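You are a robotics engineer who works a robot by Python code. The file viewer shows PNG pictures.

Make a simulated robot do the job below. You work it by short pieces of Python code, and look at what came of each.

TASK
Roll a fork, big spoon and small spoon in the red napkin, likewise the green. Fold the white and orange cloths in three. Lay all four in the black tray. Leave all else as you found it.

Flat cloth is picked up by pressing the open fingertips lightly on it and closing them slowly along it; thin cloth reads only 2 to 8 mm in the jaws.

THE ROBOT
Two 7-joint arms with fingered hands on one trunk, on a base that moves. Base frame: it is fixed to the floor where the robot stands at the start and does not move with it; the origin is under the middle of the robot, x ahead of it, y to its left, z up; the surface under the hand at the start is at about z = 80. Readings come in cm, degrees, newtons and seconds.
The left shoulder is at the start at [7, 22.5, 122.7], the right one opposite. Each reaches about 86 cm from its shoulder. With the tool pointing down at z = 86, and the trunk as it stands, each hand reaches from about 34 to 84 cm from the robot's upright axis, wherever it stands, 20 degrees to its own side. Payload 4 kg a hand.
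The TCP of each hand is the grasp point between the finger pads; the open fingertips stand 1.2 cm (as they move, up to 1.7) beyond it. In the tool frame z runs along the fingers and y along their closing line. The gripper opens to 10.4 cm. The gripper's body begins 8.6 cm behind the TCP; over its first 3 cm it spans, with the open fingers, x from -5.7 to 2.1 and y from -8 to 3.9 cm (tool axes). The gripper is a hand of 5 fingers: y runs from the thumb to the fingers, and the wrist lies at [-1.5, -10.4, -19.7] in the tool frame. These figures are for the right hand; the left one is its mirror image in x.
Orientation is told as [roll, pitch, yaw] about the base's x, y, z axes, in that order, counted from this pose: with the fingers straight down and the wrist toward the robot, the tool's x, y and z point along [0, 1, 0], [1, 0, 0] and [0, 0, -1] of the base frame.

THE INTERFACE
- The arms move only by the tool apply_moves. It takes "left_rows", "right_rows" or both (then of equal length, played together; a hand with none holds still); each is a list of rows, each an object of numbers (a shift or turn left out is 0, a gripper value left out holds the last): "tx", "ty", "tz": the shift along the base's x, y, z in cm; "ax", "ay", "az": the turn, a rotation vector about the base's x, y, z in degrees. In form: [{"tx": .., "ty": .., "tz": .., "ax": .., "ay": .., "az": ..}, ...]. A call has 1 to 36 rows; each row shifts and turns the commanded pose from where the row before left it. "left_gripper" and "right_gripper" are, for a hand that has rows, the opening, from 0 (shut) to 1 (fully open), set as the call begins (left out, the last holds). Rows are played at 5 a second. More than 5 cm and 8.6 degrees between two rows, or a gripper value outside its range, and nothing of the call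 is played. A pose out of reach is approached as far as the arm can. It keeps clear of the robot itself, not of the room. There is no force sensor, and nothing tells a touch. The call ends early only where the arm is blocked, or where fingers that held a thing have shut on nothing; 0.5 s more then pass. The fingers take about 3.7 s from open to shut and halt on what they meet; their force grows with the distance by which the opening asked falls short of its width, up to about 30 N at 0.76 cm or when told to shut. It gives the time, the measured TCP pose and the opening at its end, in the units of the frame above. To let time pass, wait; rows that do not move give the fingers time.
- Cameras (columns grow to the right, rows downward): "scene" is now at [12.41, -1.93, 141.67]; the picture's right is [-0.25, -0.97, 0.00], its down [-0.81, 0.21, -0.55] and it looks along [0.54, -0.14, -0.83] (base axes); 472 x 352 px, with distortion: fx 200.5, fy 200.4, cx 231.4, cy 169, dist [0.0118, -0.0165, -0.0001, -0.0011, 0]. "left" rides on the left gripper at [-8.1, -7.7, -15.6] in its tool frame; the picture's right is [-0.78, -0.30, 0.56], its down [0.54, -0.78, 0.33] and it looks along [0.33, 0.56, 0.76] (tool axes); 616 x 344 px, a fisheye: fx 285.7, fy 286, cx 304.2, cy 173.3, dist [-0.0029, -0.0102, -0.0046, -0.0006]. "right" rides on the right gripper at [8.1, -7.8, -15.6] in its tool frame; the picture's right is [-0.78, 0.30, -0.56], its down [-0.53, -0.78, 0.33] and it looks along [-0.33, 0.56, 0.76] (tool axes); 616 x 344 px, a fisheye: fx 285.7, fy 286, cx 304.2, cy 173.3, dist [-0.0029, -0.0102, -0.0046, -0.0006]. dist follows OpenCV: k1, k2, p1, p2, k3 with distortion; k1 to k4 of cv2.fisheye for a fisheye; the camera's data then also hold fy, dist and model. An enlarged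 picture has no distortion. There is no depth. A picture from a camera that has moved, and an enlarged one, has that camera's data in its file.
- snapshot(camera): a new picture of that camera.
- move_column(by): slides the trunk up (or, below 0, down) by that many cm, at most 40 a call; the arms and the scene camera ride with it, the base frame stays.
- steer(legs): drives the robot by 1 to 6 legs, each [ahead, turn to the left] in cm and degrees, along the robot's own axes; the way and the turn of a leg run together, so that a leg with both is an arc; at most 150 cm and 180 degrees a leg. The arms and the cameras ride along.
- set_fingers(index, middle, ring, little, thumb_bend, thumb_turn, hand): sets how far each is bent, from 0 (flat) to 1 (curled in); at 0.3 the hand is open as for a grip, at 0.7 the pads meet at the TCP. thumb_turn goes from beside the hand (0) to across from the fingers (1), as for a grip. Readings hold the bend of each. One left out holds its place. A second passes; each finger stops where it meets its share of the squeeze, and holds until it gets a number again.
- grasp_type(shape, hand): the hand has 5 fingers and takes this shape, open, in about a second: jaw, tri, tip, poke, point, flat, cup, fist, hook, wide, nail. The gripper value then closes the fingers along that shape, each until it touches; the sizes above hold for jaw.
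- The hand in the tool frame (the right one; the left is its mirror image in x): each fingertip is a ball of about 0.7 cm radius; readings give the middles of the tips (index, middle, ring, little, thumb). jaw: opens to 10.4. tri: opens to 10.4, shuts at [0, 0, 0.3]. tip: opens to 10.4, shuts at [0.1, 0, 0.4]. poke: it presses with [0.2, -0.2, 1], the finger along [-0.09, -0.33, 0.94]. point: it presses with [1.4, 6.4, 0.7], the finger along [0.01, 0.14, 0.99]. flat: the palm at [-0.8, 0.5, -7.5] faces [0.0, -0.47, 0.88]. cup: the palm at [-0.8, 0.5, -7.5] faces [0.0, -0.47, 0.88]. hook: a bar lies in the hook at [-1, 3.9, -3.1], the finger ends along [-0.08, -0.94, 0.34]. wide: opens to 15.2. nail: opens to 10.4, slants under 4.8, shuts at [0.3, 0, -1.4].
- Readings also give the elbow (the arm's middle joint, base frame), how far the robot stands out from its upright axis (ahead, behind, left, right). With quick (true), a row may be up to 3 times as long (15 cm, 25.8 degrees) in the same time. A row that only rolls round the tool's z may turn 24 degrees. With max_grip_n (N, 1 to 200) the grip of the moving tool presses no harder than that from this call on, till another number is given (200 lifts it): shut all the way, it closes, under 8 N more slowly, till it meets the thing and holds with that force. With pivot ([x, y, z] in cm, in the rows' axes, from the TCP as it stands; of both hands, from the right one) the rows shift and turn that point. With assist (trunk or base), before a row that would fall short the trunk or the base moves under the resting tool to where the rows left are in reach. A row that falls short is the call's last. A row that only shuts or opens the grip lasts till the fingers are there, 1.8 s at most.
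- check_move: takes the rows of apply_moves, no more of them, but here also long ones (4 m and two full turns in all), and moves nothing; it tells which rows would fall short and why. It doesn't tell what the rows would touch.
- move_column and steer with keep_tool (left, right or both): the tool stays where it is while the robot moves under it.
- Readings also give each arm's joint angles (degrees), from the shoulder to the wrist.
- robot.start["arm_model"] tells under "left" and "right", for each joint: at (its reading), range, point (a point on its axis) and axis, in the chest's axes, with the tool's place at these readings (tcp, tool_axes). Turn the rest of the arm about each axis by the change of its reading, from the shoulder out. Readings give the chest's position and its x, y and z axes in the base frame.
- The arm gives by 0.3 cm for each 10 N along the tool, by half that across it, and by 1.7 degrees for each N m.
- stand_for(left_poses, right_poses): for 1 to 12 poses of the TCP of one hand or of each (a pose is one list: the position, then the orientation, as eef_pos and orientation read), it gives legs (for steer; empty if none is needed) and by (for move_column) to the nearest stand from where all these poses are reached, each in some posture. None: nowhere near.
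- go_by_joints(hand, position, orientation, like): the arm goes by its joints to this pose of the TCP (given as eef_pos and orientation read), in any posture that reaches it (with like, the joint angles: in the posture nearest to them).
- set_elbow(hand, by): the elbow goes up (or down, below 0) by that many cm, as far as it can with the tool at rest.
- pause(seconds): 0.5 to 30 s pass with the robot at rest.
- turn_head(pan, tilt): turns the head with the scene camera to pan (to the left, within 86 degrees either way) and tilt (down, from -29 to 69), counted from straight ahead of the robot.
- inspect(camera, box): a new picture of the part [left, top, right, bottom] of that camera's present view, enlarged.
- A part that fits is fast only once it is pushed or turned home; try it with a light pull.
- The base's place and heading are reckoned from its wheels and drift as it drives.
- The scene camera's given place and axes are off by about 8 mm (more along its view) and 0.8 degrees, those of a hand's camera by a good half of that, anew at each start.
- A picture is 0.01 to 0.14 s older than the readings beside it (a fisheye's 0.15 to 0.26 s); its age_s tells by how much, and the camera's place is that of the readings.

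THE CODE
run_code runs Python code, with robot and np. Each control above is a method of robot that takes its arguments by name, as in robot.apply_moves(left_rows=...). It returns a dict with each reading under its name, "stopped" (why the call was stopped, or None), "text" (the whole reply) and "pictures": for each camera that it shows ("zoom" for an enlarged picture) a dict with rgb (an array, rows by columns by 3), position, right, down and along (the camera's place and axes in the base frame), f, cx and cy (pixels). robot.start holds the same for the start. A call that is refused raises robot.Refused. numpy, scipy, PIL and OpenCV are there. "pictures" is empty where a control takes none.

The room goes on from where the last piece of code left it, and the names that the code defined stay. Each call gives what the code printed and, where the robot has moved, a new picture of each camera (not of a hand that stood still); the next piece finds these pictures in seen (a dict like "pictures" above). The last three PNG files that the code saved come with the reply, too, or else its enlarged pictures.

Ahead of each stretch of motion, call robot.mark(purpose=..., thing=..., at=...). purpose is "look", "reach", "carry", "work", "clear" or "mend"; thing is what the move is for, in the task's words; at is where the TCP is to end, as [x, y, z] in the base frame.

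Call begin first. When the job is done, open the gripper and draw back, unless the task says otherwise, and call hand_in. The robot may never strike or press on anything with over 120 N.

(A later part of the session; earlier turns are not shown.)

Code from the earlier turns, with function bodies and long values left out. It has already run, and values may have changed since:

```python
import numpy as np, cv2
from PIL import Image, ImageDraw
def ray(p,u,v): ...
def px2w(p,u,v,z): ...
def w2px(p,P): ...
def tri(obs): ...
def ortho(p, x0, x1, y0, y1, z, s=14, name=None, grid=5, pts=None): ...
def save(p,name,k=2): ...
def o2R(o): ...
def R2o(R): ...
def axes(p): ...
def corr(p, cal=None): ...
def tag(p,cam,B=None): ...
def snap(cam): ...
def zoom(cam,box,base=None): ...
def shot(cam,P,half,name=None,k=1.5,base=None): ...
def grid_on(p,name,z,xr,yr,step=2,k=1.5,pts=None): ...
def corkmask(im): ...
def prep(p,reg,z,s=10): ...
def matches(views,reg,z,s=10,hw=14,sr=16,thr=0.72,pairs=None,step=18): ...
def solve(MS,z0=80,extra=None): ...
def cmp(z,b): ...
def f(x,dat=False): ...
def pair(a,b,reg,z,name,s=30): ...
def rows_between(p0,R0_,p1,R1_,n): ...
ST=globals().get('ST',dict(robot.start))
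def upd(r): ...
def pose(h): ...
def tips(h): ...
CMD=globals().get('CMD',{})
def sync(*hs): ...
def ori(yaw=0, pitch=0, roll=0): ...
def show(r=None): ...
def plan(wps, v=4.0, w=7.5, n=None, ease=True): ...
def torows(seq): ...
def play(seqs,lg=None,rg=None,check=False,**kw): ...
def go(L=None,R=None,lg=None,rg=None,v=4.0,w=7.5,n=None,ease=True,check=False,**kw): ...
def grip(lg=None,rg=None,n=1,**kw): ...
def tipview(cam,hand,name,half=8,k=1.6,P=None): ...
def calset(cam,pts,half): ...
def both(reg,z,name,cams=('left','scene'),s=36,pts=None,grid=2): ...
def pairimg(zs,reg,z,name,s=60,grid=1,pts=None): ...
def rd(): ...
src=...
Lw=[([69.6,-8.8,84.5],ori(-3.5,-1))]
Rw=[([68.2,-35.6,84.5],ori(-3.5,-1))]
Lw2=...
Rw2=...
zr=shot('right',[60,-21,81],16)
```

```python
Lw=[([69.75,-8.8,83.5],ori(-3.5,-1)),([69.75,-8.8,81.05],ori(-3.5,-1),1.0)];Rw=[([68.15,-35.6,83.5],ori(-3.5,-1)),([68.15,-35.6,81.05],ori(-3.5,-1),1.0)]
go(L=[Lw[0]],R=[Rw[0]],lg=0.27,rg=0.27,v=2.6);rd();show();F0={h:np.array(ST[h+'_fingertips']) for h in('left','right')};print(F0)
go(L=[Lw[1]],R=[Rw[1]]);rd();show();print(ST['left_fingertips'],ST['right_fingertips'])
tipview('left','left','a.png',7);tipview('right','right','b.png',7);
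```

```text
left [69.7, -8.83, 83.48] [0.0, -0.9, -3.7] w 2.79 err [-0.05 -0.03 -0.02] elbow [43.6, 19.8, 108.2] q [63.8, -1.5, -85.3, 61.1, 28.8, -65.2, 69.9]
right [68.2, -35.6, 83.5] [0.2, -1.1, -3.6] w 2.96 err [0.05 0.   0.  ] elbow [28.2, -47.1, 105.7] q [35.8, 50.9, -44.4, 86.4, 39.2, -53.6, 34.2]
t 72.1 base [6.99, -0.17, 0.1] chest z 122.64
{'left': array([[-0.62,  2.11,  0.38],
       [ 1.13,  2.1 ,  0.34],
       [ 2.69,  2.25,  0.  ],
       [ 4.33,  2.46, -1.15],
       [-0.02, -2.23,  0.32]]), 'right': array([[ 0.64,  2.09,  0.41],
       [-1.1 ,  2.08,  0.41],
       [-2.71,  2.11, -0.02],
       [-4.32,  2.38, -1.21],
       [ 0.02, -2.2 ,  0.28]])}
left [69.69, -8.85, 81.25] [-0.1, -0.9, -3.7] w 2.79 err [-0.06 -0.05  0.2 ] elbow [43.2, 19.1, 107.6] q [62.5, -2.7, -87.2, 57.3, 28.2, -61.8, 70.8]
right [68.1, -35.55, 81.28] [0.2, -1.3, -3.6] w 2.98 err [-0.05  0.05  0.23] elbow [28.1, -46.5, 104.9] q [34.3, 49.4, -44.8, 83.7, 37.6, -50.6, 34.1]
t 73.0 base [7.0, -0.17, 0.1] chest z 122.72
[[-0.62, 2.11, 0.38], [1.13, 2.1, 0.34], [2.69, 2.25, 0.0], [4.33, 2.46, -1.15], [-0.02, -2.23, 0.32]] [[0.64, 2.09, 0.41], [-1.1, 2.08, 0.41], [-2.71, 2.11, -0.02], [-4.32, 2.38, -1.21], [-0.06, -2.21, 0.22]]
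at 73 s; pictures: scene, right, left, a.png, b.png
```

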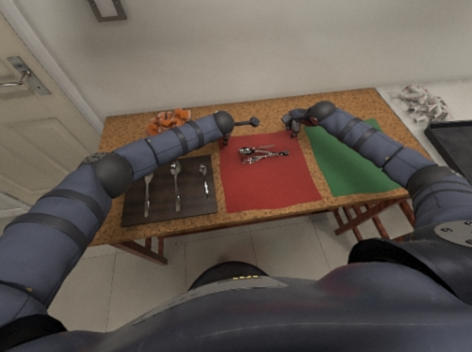

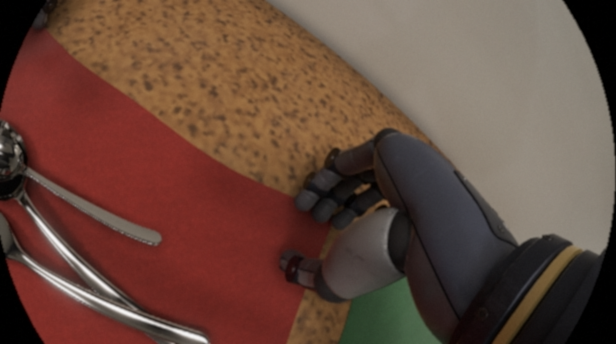

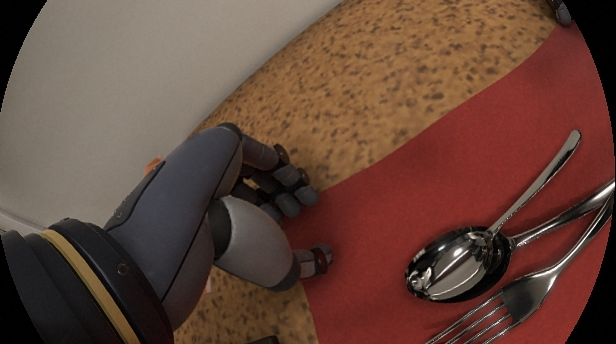

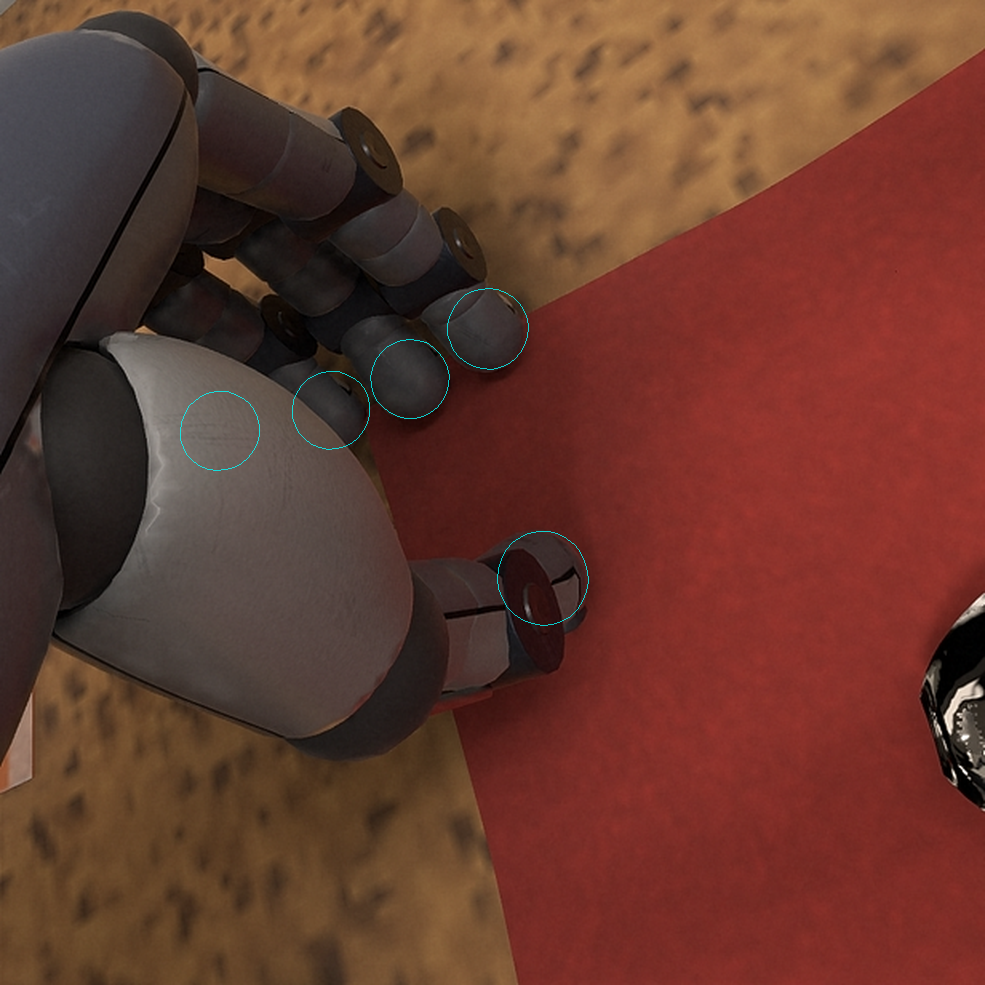

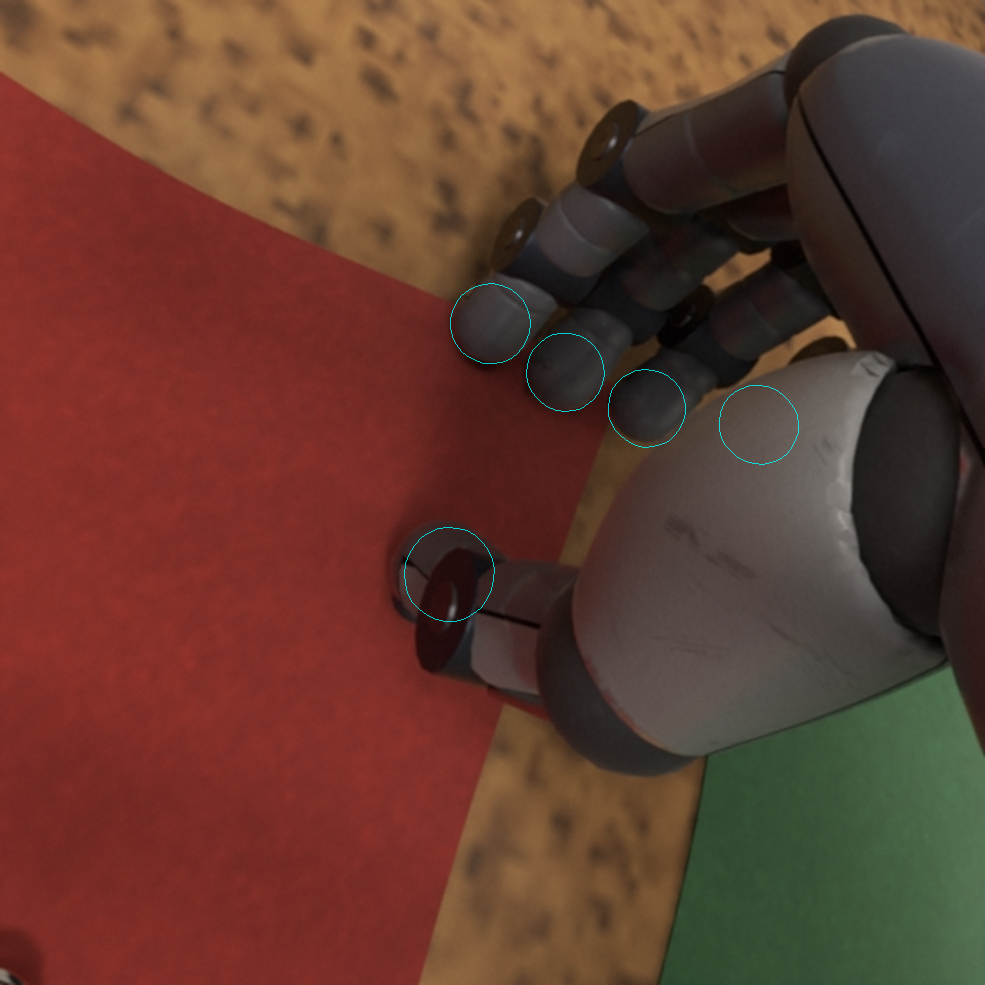

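```python
def rel(h,d,R=None): return (CMD[h][0]+np.array(d,float),CMD[h][1] if R is None else R)
go(L=[rel('left',[-1.3,0.08,0.05])],R=[rel('right',[-1.3,0.08,0.05])],lg=0,rg=0,n=6,ease=False,max_grip_n=20);rd();show();print(ST['left_fingertips'],ST['right_fingertips'])
shot('left',pose('left')[0],6,'a.png');shot('right',pose('right')[0],6,'b.png');
```

```text
left [68.36, -8.76, 81.31] [-0.1, -1.0, -3.7] w 0.0 err [-0.09 -0.04  0.21] elbow [43.1, 20.1, 107.2] q [61.8, -1.1, -87.4, 61.9, 26.8, -64.1, 72.8]
right [66.89, -35.47, 81.35] [0.2, -1.3, -3.6] w 0.0 err [0.04 0.05 0.25] elbow [27.2, -47.2, 105.1] q [32.5, 51.0, -44.3, 86.9, 36.9, -51.0, 35.9]
t 74.7 base [7.0, -0.17, 0.1] chest z 122.71
[[-0.68, 0.29, 0.43], [1.16, 0.06, 0.53], [2.68, -0.04, 0.03], [4.3, 0.21, -1.12], [0.09, -0.62, 0.36]] [[0.66, 0.44, 0.53], [-1.12, 0.0, 0.59], [-2.77, -0.04, 0.06], [-4.19, 0.17, -1.18], [0.06, -0.6, 0.44]]
at 78 s; pictures: scene, right, left, a.png, b.png
```

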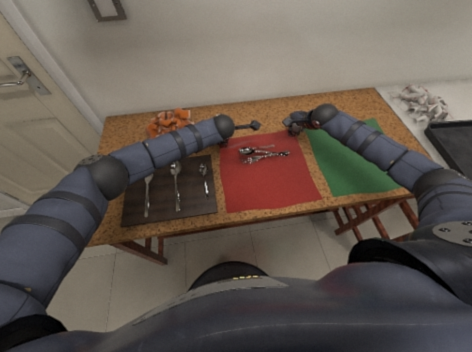

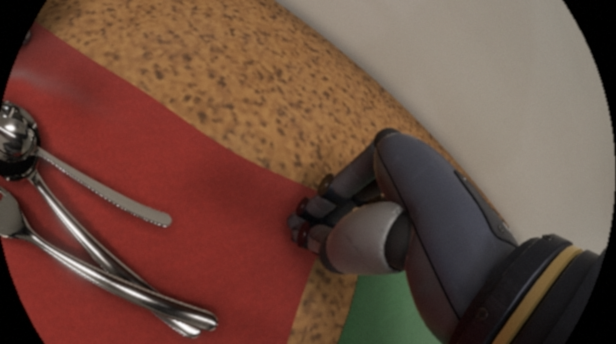

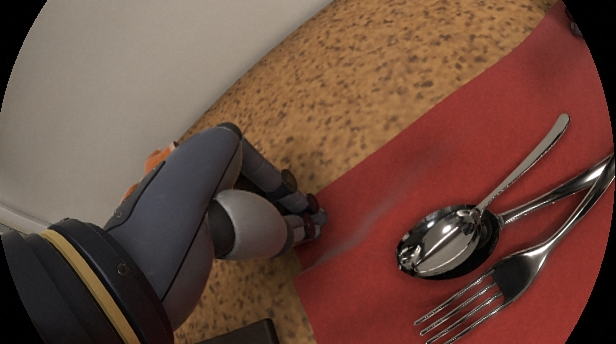

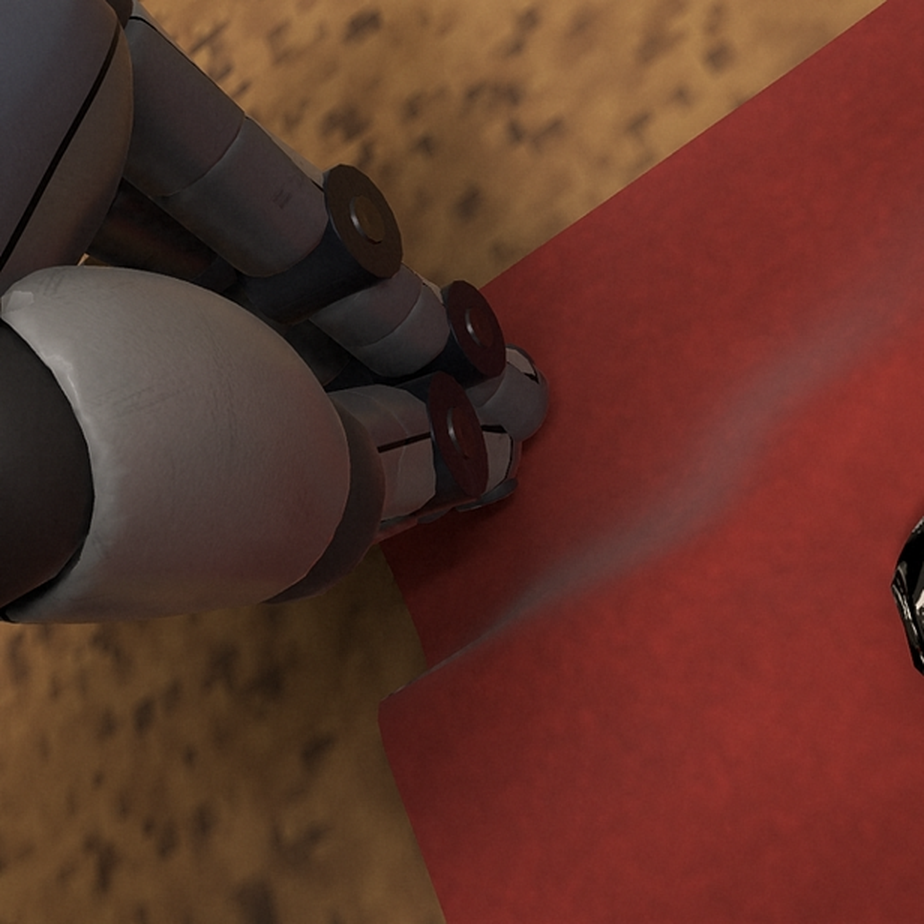

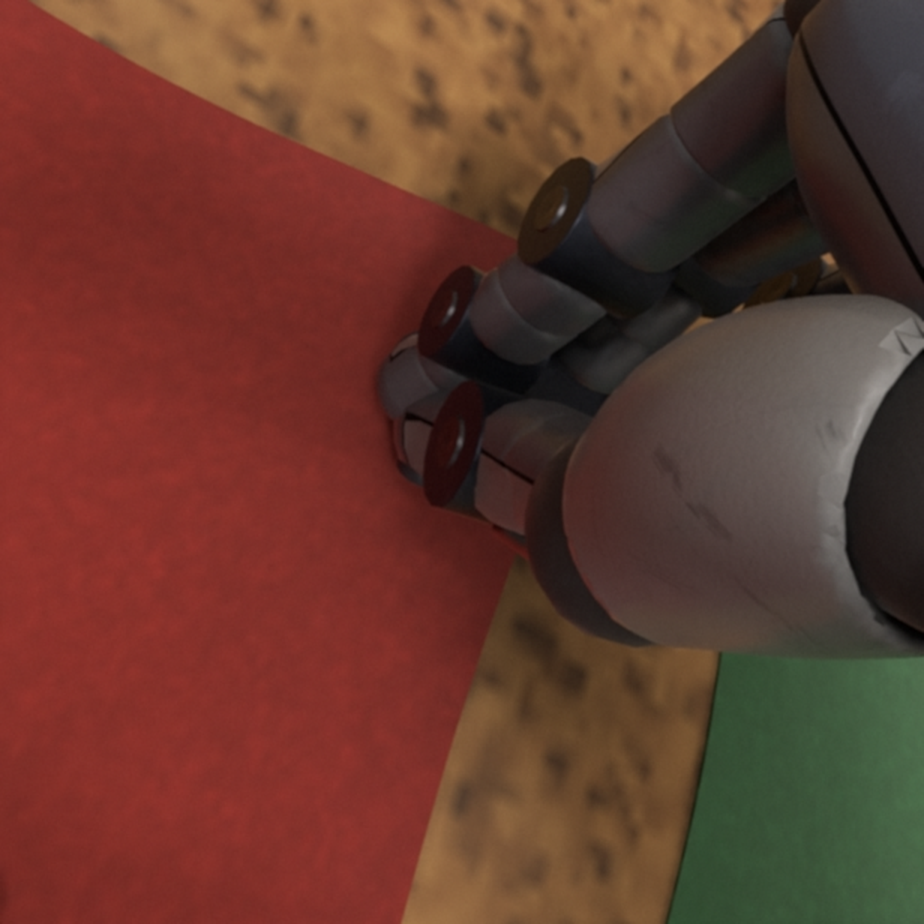

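```python
zs=[shot('left',[67,-14,80],11),shot('right',[67,-29,80],11),shot('scene',[65,-21,80],25,'b.png',2.4)]
ortho(zs[0],56,76,-24,-2,80.2,s=30,name='/tmp/a.bmp',grid=2);ortho(zs[1],56,76,-42,-20,80.2,s=30,name='/tmp/b.bmp',grid=2)
def cat(fs,name):
    ims=[Image.open(f) if isinstance(f,str) else f for f in fs];I=Image.new('RGB',(sum(i.width for i in ims),max(i.height for i in ims)));x=0
    for i in ims: I.paste(i,(x,0));x+=i.width
    I.save(name)
cat(['/tmp/a.bmp','/tmp/b.bmp'],'a.png')
shot('left',[64.5,-6,80.5],2.5,'c.png');
```

```text
at 85 s; pictures: b.png, a.png, c.png
```

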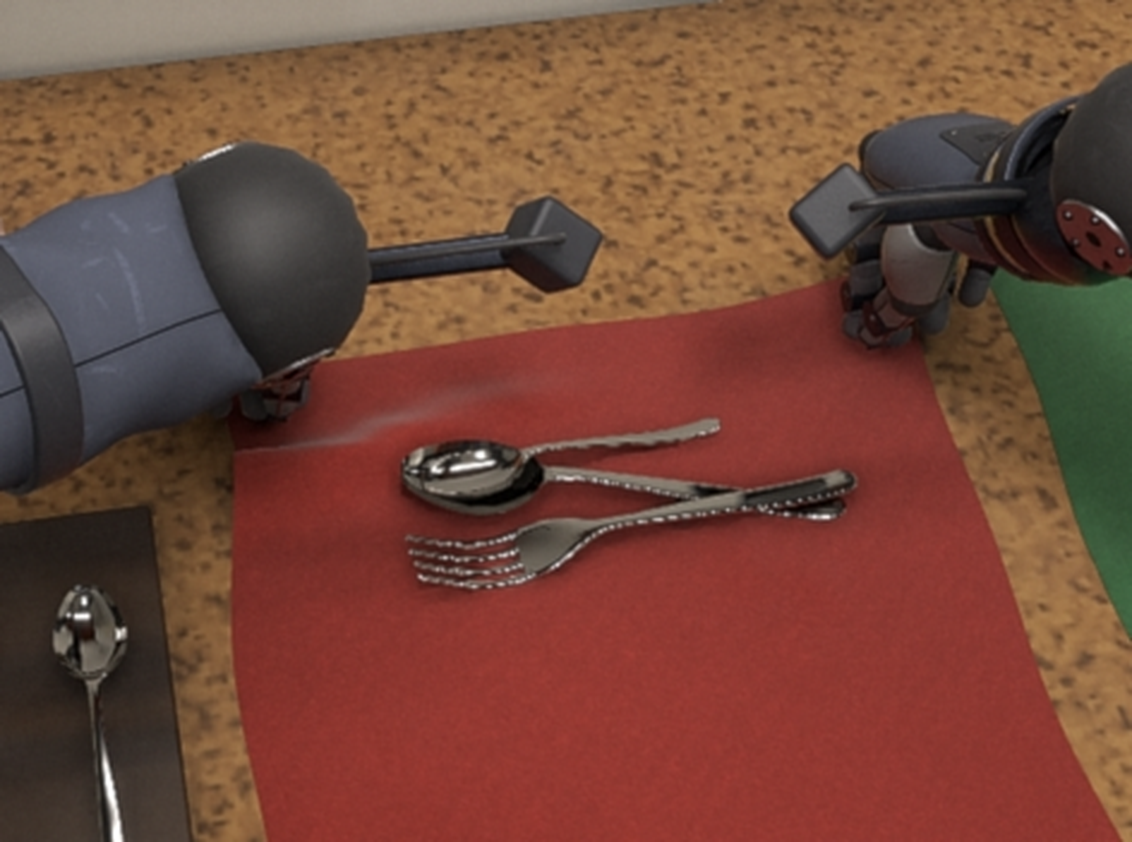

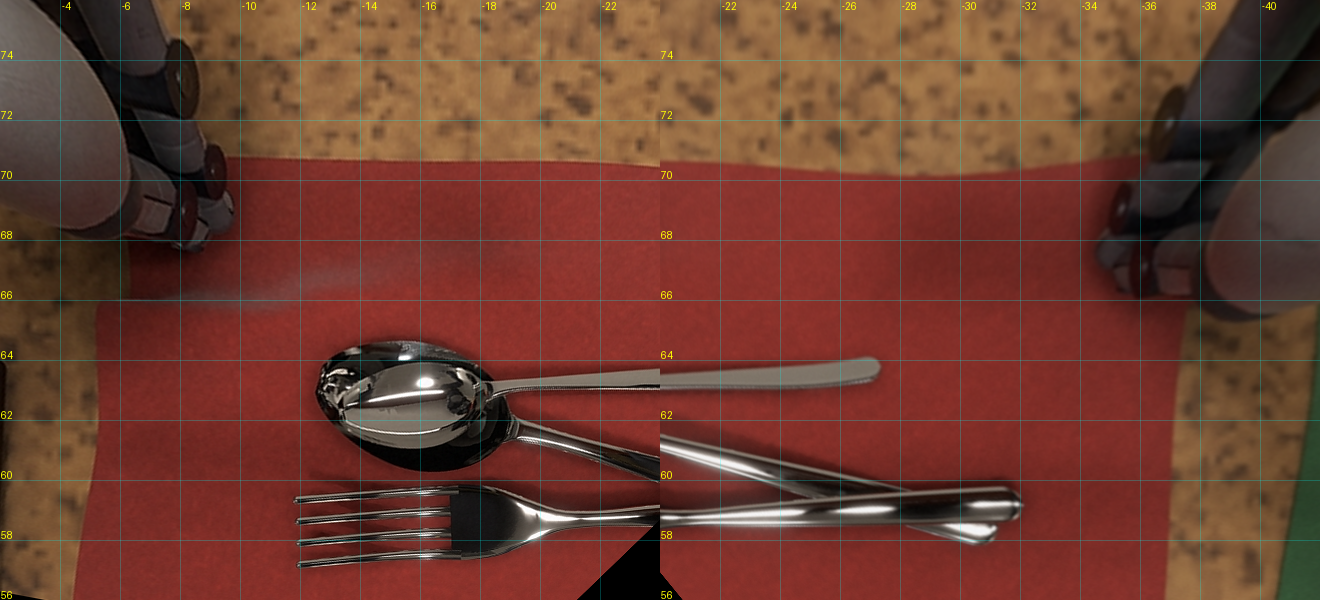

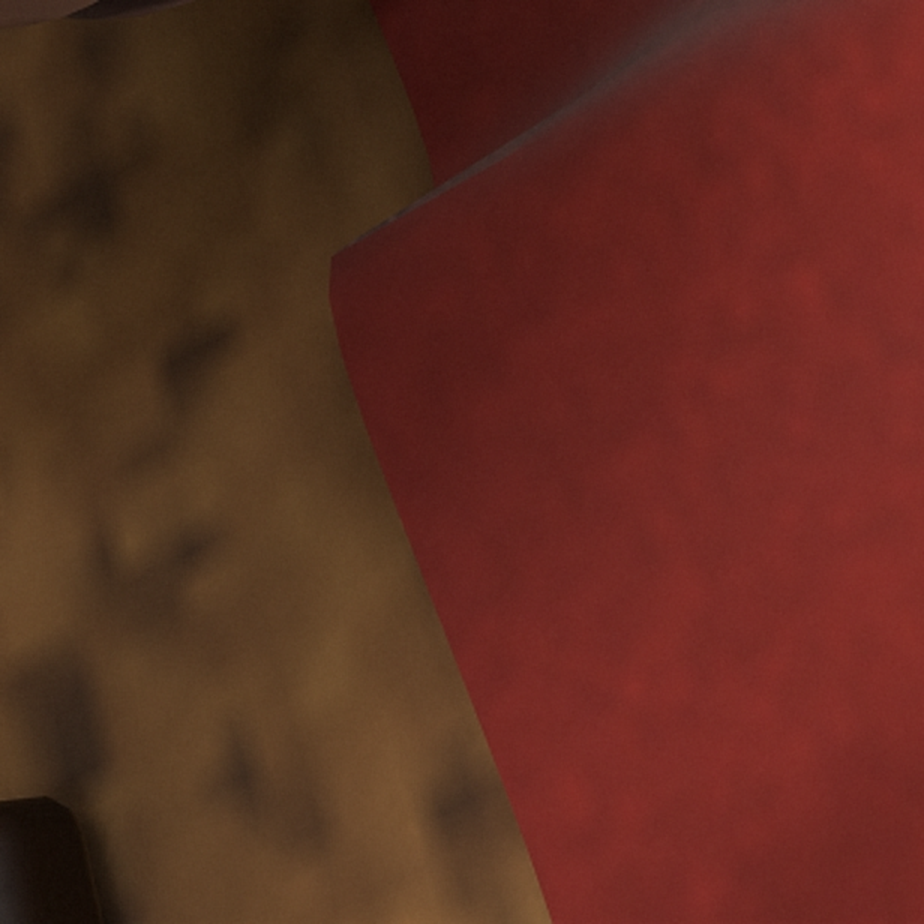

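```python
robot.mark(purpose='mend',thing='red napkin',at=[65.5,-8.6,81.15])
RC=ori(-3.5,-1)
go(L=[([68.3,-8.7,82.6],RC)],R=[([66.8,-35.5,82.6],RC)],n=1)
go(L=[([65.5,-8.5,82.6],RC)],R=[([65.5,-35.2,82.6],RC)],lg=0.77,rg=0.77,n=12,ease=False)
robot.mark(purpose='reach',thing='red napkin',at=[65.5,-8.5,81.15])
go(L=[([65.5,-8.5,81.15],RC,0.8)],R=[([65.5,-35.2,81.15],RC,0.8)]);rd();show();print(tips('left')[[0,1,4]],tips('right')[[0,1,4]])
shot('left',pose('left')[0],8,'a.png');shot('right',pose('right')[0],8,'b.png');
```

```text
left [65.48, -8.49, 81.21] [0.0, -0.9, -3.7] w 7.74 err [-0.02  0.01  0.06] elbow [42.9, 21.8, 106.6] q [60.8, 1.9, -88.5, 70.4, 24.9, -68.5, 76.7]
right [65.48, -35.27, 81.22] [0.2, -1.1, -3.6] w 7.82 err [-0.02 -0.07  0.07] elbow [26.1, -47.8, 105.1] q [30.2, 52.6, -43.7, 90.3, 35.8, -51.5, 38.0]
t 89.6 base [6.99, -0.17, 0.1] chest z 122.66
[[70.21842769 -9.38765273 80.83513649]
 [70.26699275 -7.69726333 80.87418912]
 [60.65638213 -8.14800796 80.89400619]] [[ 70.19875617 -35.07444418  80.89182607]
 [ 70.17740536 -36.6863093   80.89774105]
 [ 60.70986408 -34.91863574  80.79828158]]
at 90 s; pictures: scene, right, left, a.png, b.png
```

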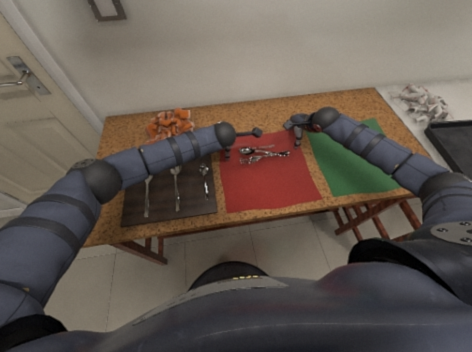

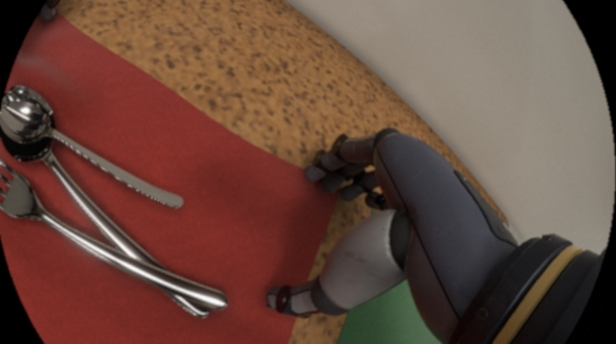

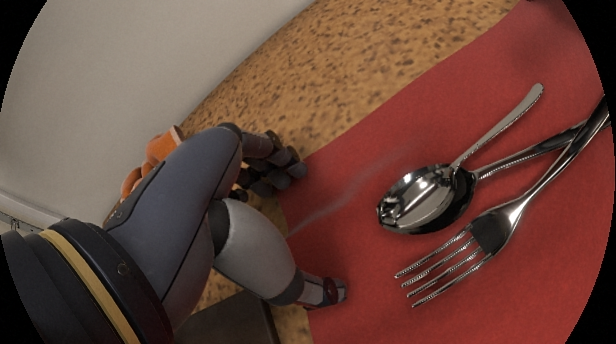

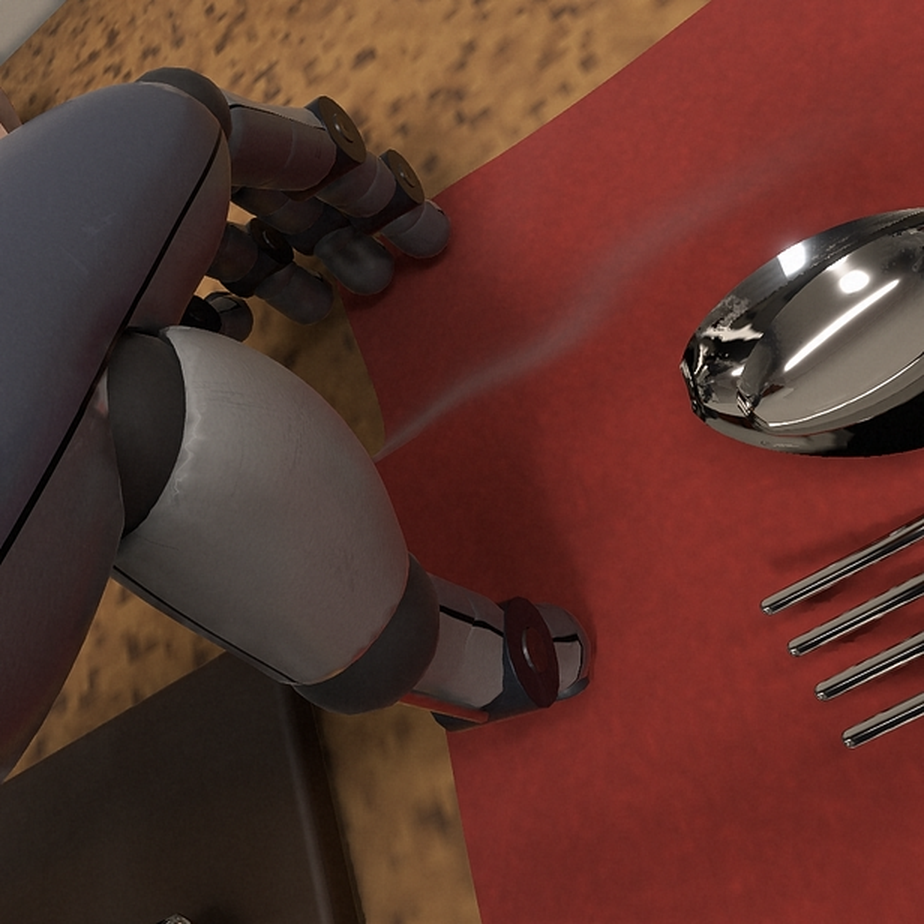

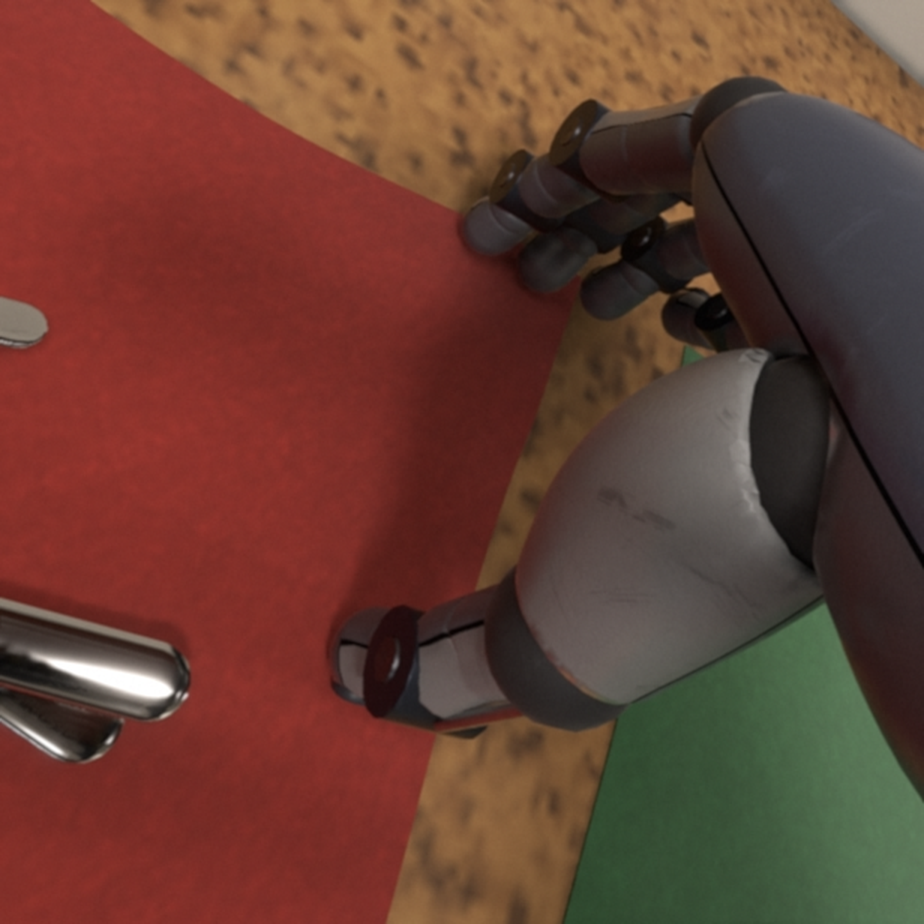

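```python
go(L=[rel('left',[-1.0,0.06,-0.03])],R=[rel('right',[-1.0,0.06,-0.03])],lg=0.47,rg=0.47,n=6,ease=False);rd();show();print(tips('left')[[0,1,4]],tips('right')[[0,1,4]])
shot('left',pose('left')[0],8,'a.png');shot('right',pose('right')[0],8,'b.png');shot('scene',[65,-21,80],25,'c.png',2.4);
```

```text
STOPPED: stopped in row 6 (left hand): the held thing left the tool; the commanded pose is now the measured one
Traceback (most recent call last):
  File "code43", line 1, in <module>
    go(L=[rel('left',[-1.0,0.06,-0.03])],R=[rel('right',[-1.0,0.06,-0.03])],lg=0.47,rg=0.47,n=6,ease=False);rd();show();print(tips('left')[[0,1,4]],tips('right')[[0,1,4]])
    ~~^^^^^^^^^^^^^^^^^^^^^^^^^^^^^^^^^^^^^^^^^^^^^^^^^^^^^^^^^^^^^^^^^^^^^^^^^^^^^^^^^^^^^^^^^^^^^^^^^^^^^
RuntimeError: stopped: stopped in row 6 (left hand): the held thing left the tool; the commanded pose is now the measured one
at 91 s; pictures: scene, right, left
```

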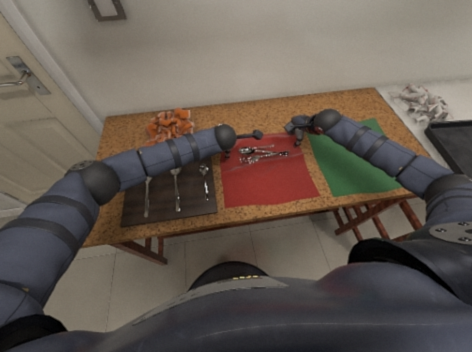

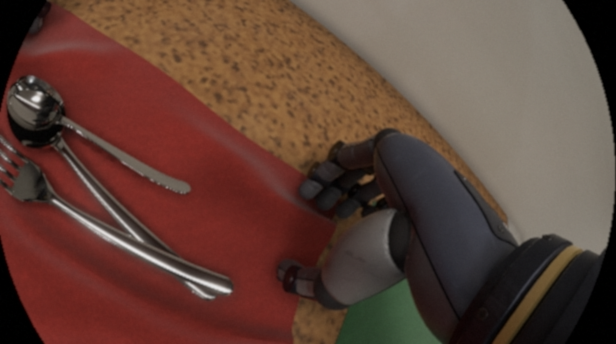

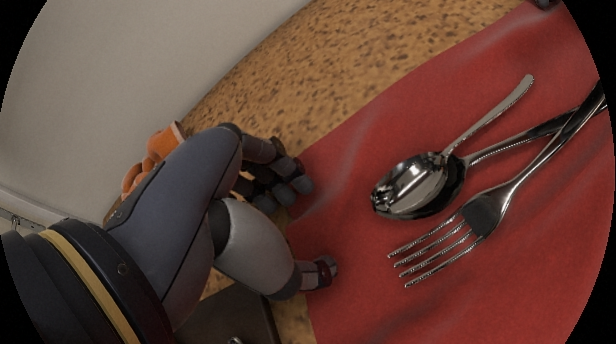

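```python
rd();sync();show();print(tips('left')[[0,1,4]],tips('right')[[0,1,4]])
shot('left',pose('left')[0]+[0,-2,0],9,'a.png');shot('right',pose('right')[0]+[0,2,0],9,'b.png');shot('scene',[60,-21,80],27,'c.png',2.4);
```

```text
left [64.58, -8.4, 81.24] [0.0, -1.0, -3.6] w 4.42 err [0. 0. 0.] elbow [42.7, 22.2, 106.3] q [60.3, 2.7, -88.7, 72.9, 24.1, -69.9, 77.8]
right [64.53, -35.22, 81.23] [0.2, -1.3, -3.6] w 4.39 err [0. 0. 0.] elbow [25.4, -48.2, 105.3] q [28.6, 53.9, -43.3, 92.5, 35.0, -51.4, 39.5]
t 91.0 base [7.0, -0.17, 0.1] chest z 122.66
[[67.62034077 -9.22252765 80.92380976]
 [67.72104752 -7.46538375 80.91363676]
 [61.64268195 -8.1851403  80.928555  ]] [[ 67.61101724 -34.79125507  80.9112359 ]
 [ 67.58428869 -36.50283905  80.87709131]
 [ 61.84031272 -35.07989401  80.89871065]]
at 92 s; pictures: a.png, b.png, c.png
```

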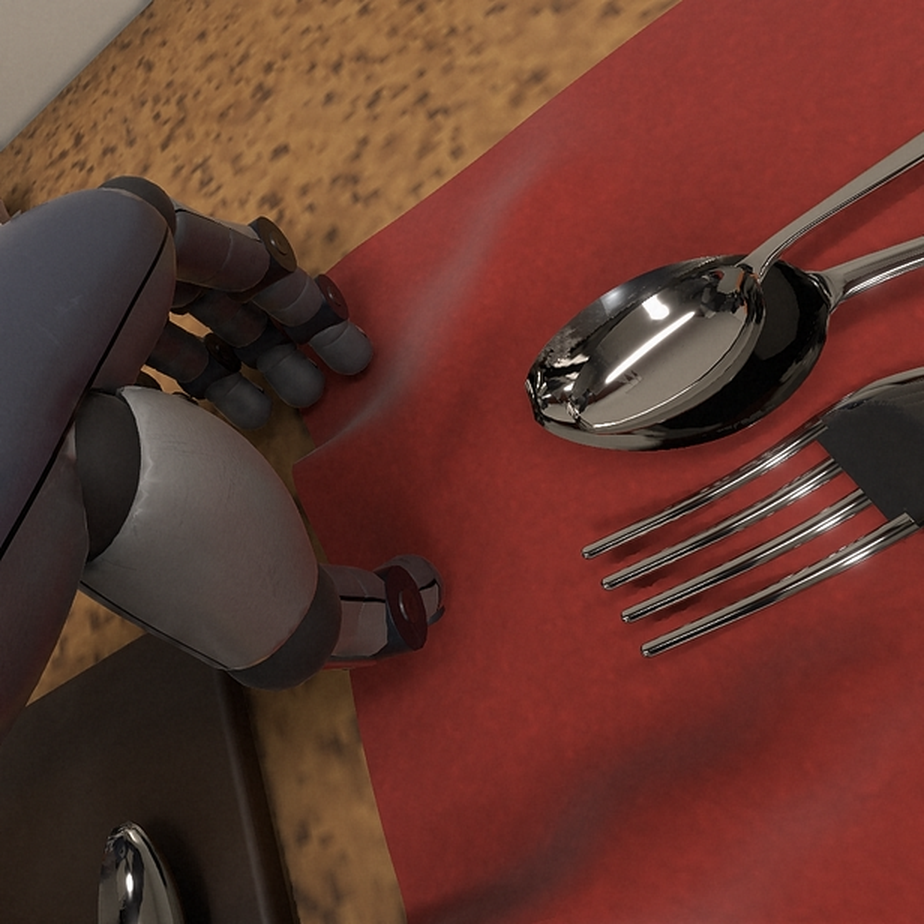

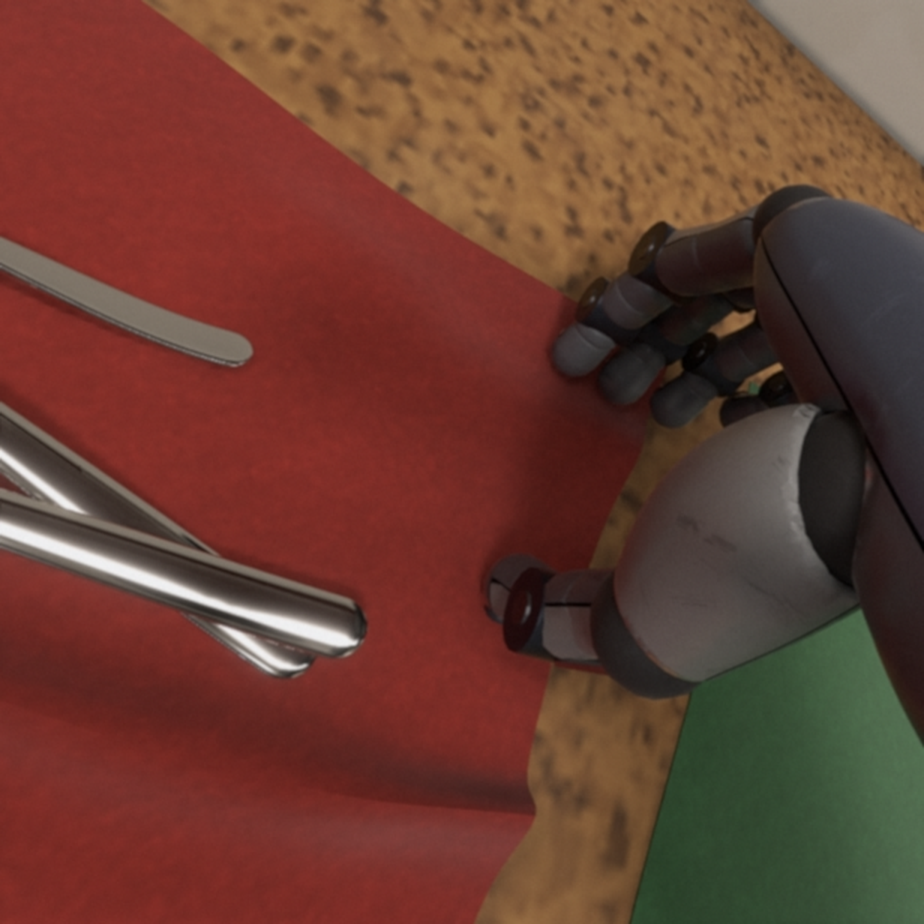

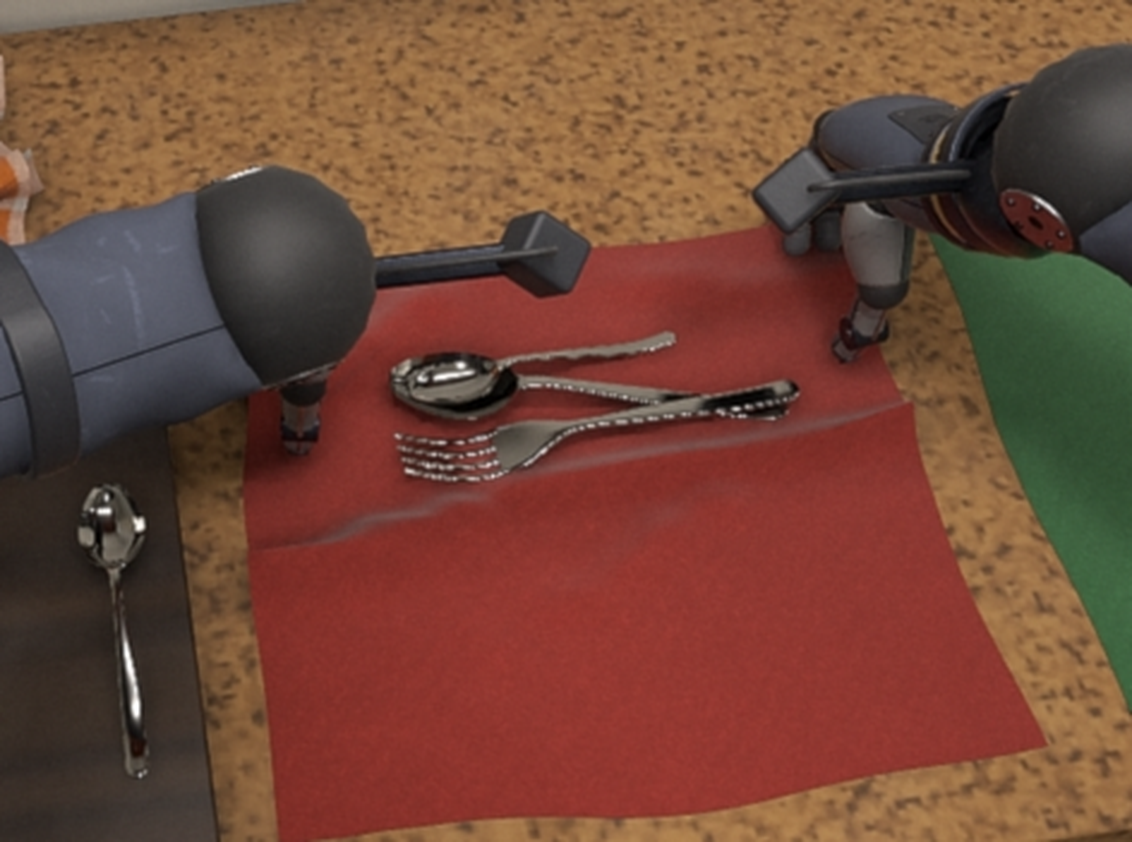

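```python
zs=[shot('left',[63,-13,80],13),shot('right',[63,-30,80],13)]
ortho(zs[0],50,74,-24,-2,80.2,s=30,name='/tmp/a.bmp',grid=2,pts=tips('left'));ortho(zs[1],50,74,-42,-20,80.2,s=30,name='/tmp/b.bmp',grid=2,pts=tips('right'))
cat(['/tmp/a.bmp','/tmp/b.bmp'],'a.png')
z=shot('scene',[55,-21,80],33);ortho(z,34,78,-44,2,80.2,s=22,name='b.png',grid=2);
```

```text
at 92 s; pictures: a.png, b.png
```

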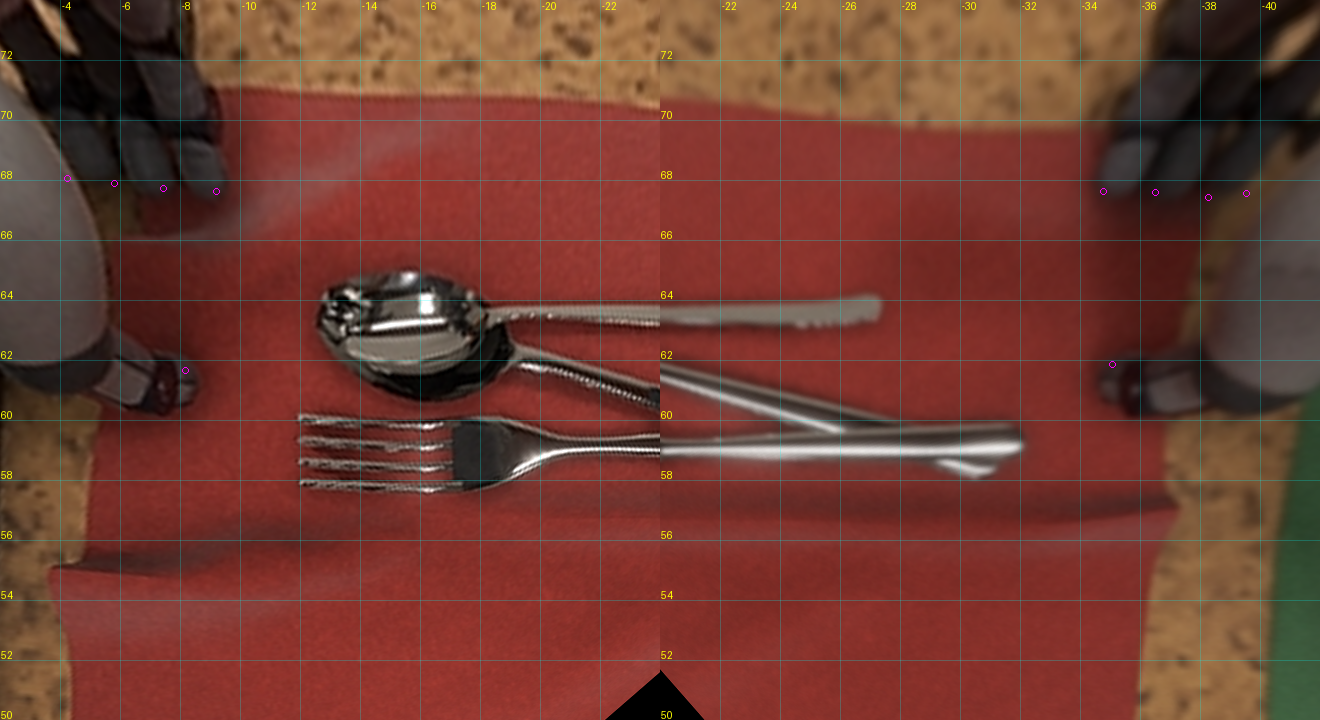

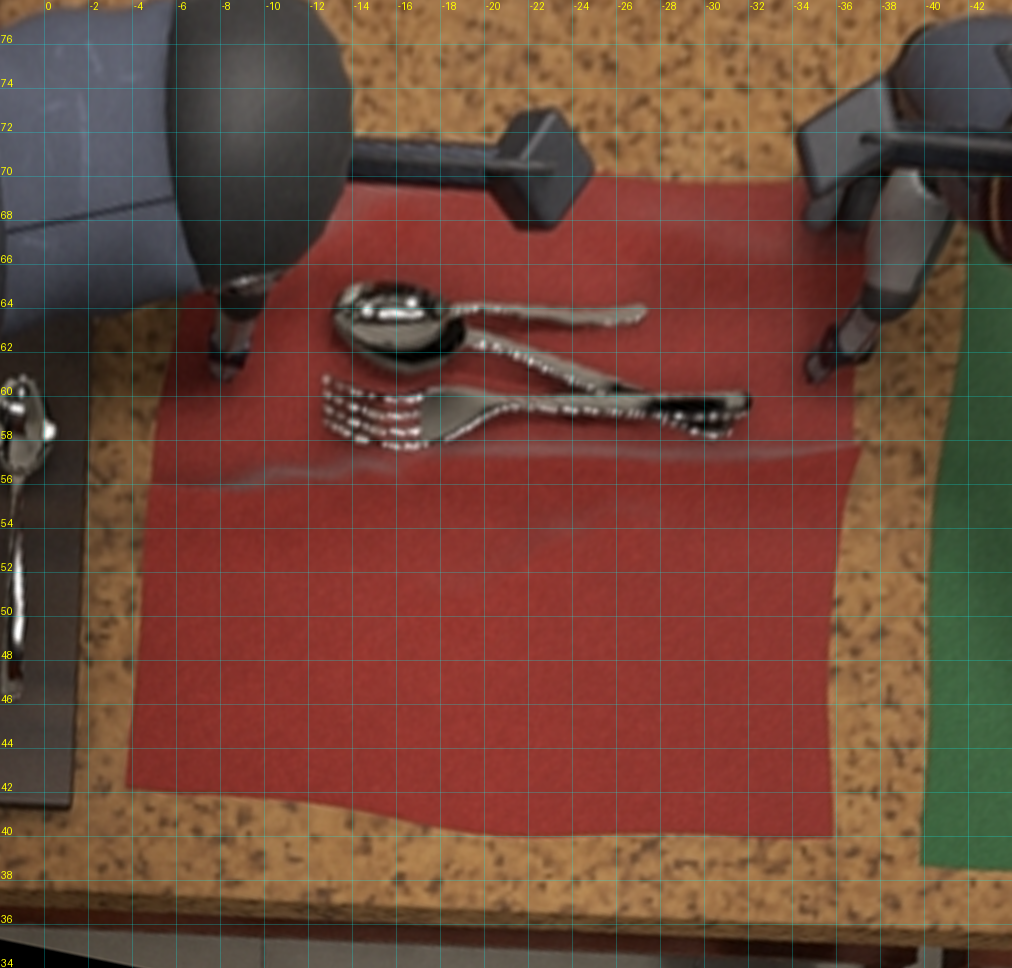

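```python
robot.mark(purpose='mend',thing='red napkin',at=[68.1,-8.8,80.9])
RC=ori(-3.5,0.4)
go(L=[([65.2,-8.4,83],RC,1.8),([68.15,-8.9,82.8],RC,1.8),([68.15,-8.9,80.9],RC,0.8)],R=[([65,-35.2,83],RC,1.8),([66.85,-35.4,82.8],RC,1.8),([66.85,-35.4,80.9],RC,0.8)],lg=0.33,rg=0.33)
rd();show();print(tips('left')[[0,1,4]],tips('right')[[0,1,4]])
a=shot('left',pose('left')[0]+[0,-1,0],6);b=shot('right',pose('right')[0]+[0,1,0],6);cat([Image.fromarray(a['rgb']),Image.fromarray(b['rgb'])],'a.png')
grip(lg=0,rg=0,max_grip_n=25);rd();show();print(tips('left')[[0,1,4]],tips('right')[[0,1,4]])
a=shot('left',pose('left')[0]+[0,-1,0],6);b=shot('right',pose('right')[0]+[0,1,0],6);cat([Image.fromarray(a['rgb']),Image.fromarray(b['rgb'])],'b.png')
```

```text
left [68.22, -8.92, 81.2] [0.1, -0.2, -3.7] w 3.49 err [ 0.07 -0.02  0.3 ] elbow [43.0, 19.7, 107.0] q [61.3, -1.6, -86.1, 61.1, 27.0, -64.6, 71.3]
right [66.91, -35.43, 81.25] [-0.2, 0.1, -3.6] w 3.42 err [ 0.06 -0.03  0.35] elbow [27.6, -46.8, 104.9] q [33.1, 50.1, -44.0, 85.9, 37.6, -52.8, 34.4]
t 93.6 base [7.0, -0.17, 0.1] chest z 122.68
[[70.69419249 -9.73067344 80.81766496]
 [70.62706    -7.98259549 80.76007395]
 [65.82398032 -8.79468173 80.94157198]] [[ 69.32591383 -34.92216448  80.82354549]
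 [ 69.27341188 -36.71238955  80.82968903]
 [ 64.40483937 -35.26369801  80.87434876]]
left [68.21, -9.08, 81.25] [0.0, -0.2, -3.8] w 0.0 err [ 0.06 -0.18  0.35] elbow [43.0, 19.7, 107.0] q [61.3, -1.7, -86.1, 61.0, 27.1, -64.5, 71.2]
right [66.9, -35.42, 81.22] [-0.2, 0.1, -3.6] w 0.0 err [ 0.05 -0.02  0.32] elbow [27.6, -46.8, 104.8] q [33.1, 50.1, -44.0, 86.0, 37.6, -52.9, 34.4]
t 96.1 base [6.99, -0.17, 0.1] chest z 122.66
[[68.68151757 -9.85294866 80.76181812]
 [68.43158837 -7.72169926 80.94045567]
 [67.74794122 -8.95911179 80.97836104]] [[ 67.09305794 -34.89202614  80.94783785]
 [ 66.90410842 -36.14272692  80.92242828]
 [ 65.81257789 -35.50212569  81.15240908]]
at 97 s; pictures: scene, right, left, a.png, b.png
```

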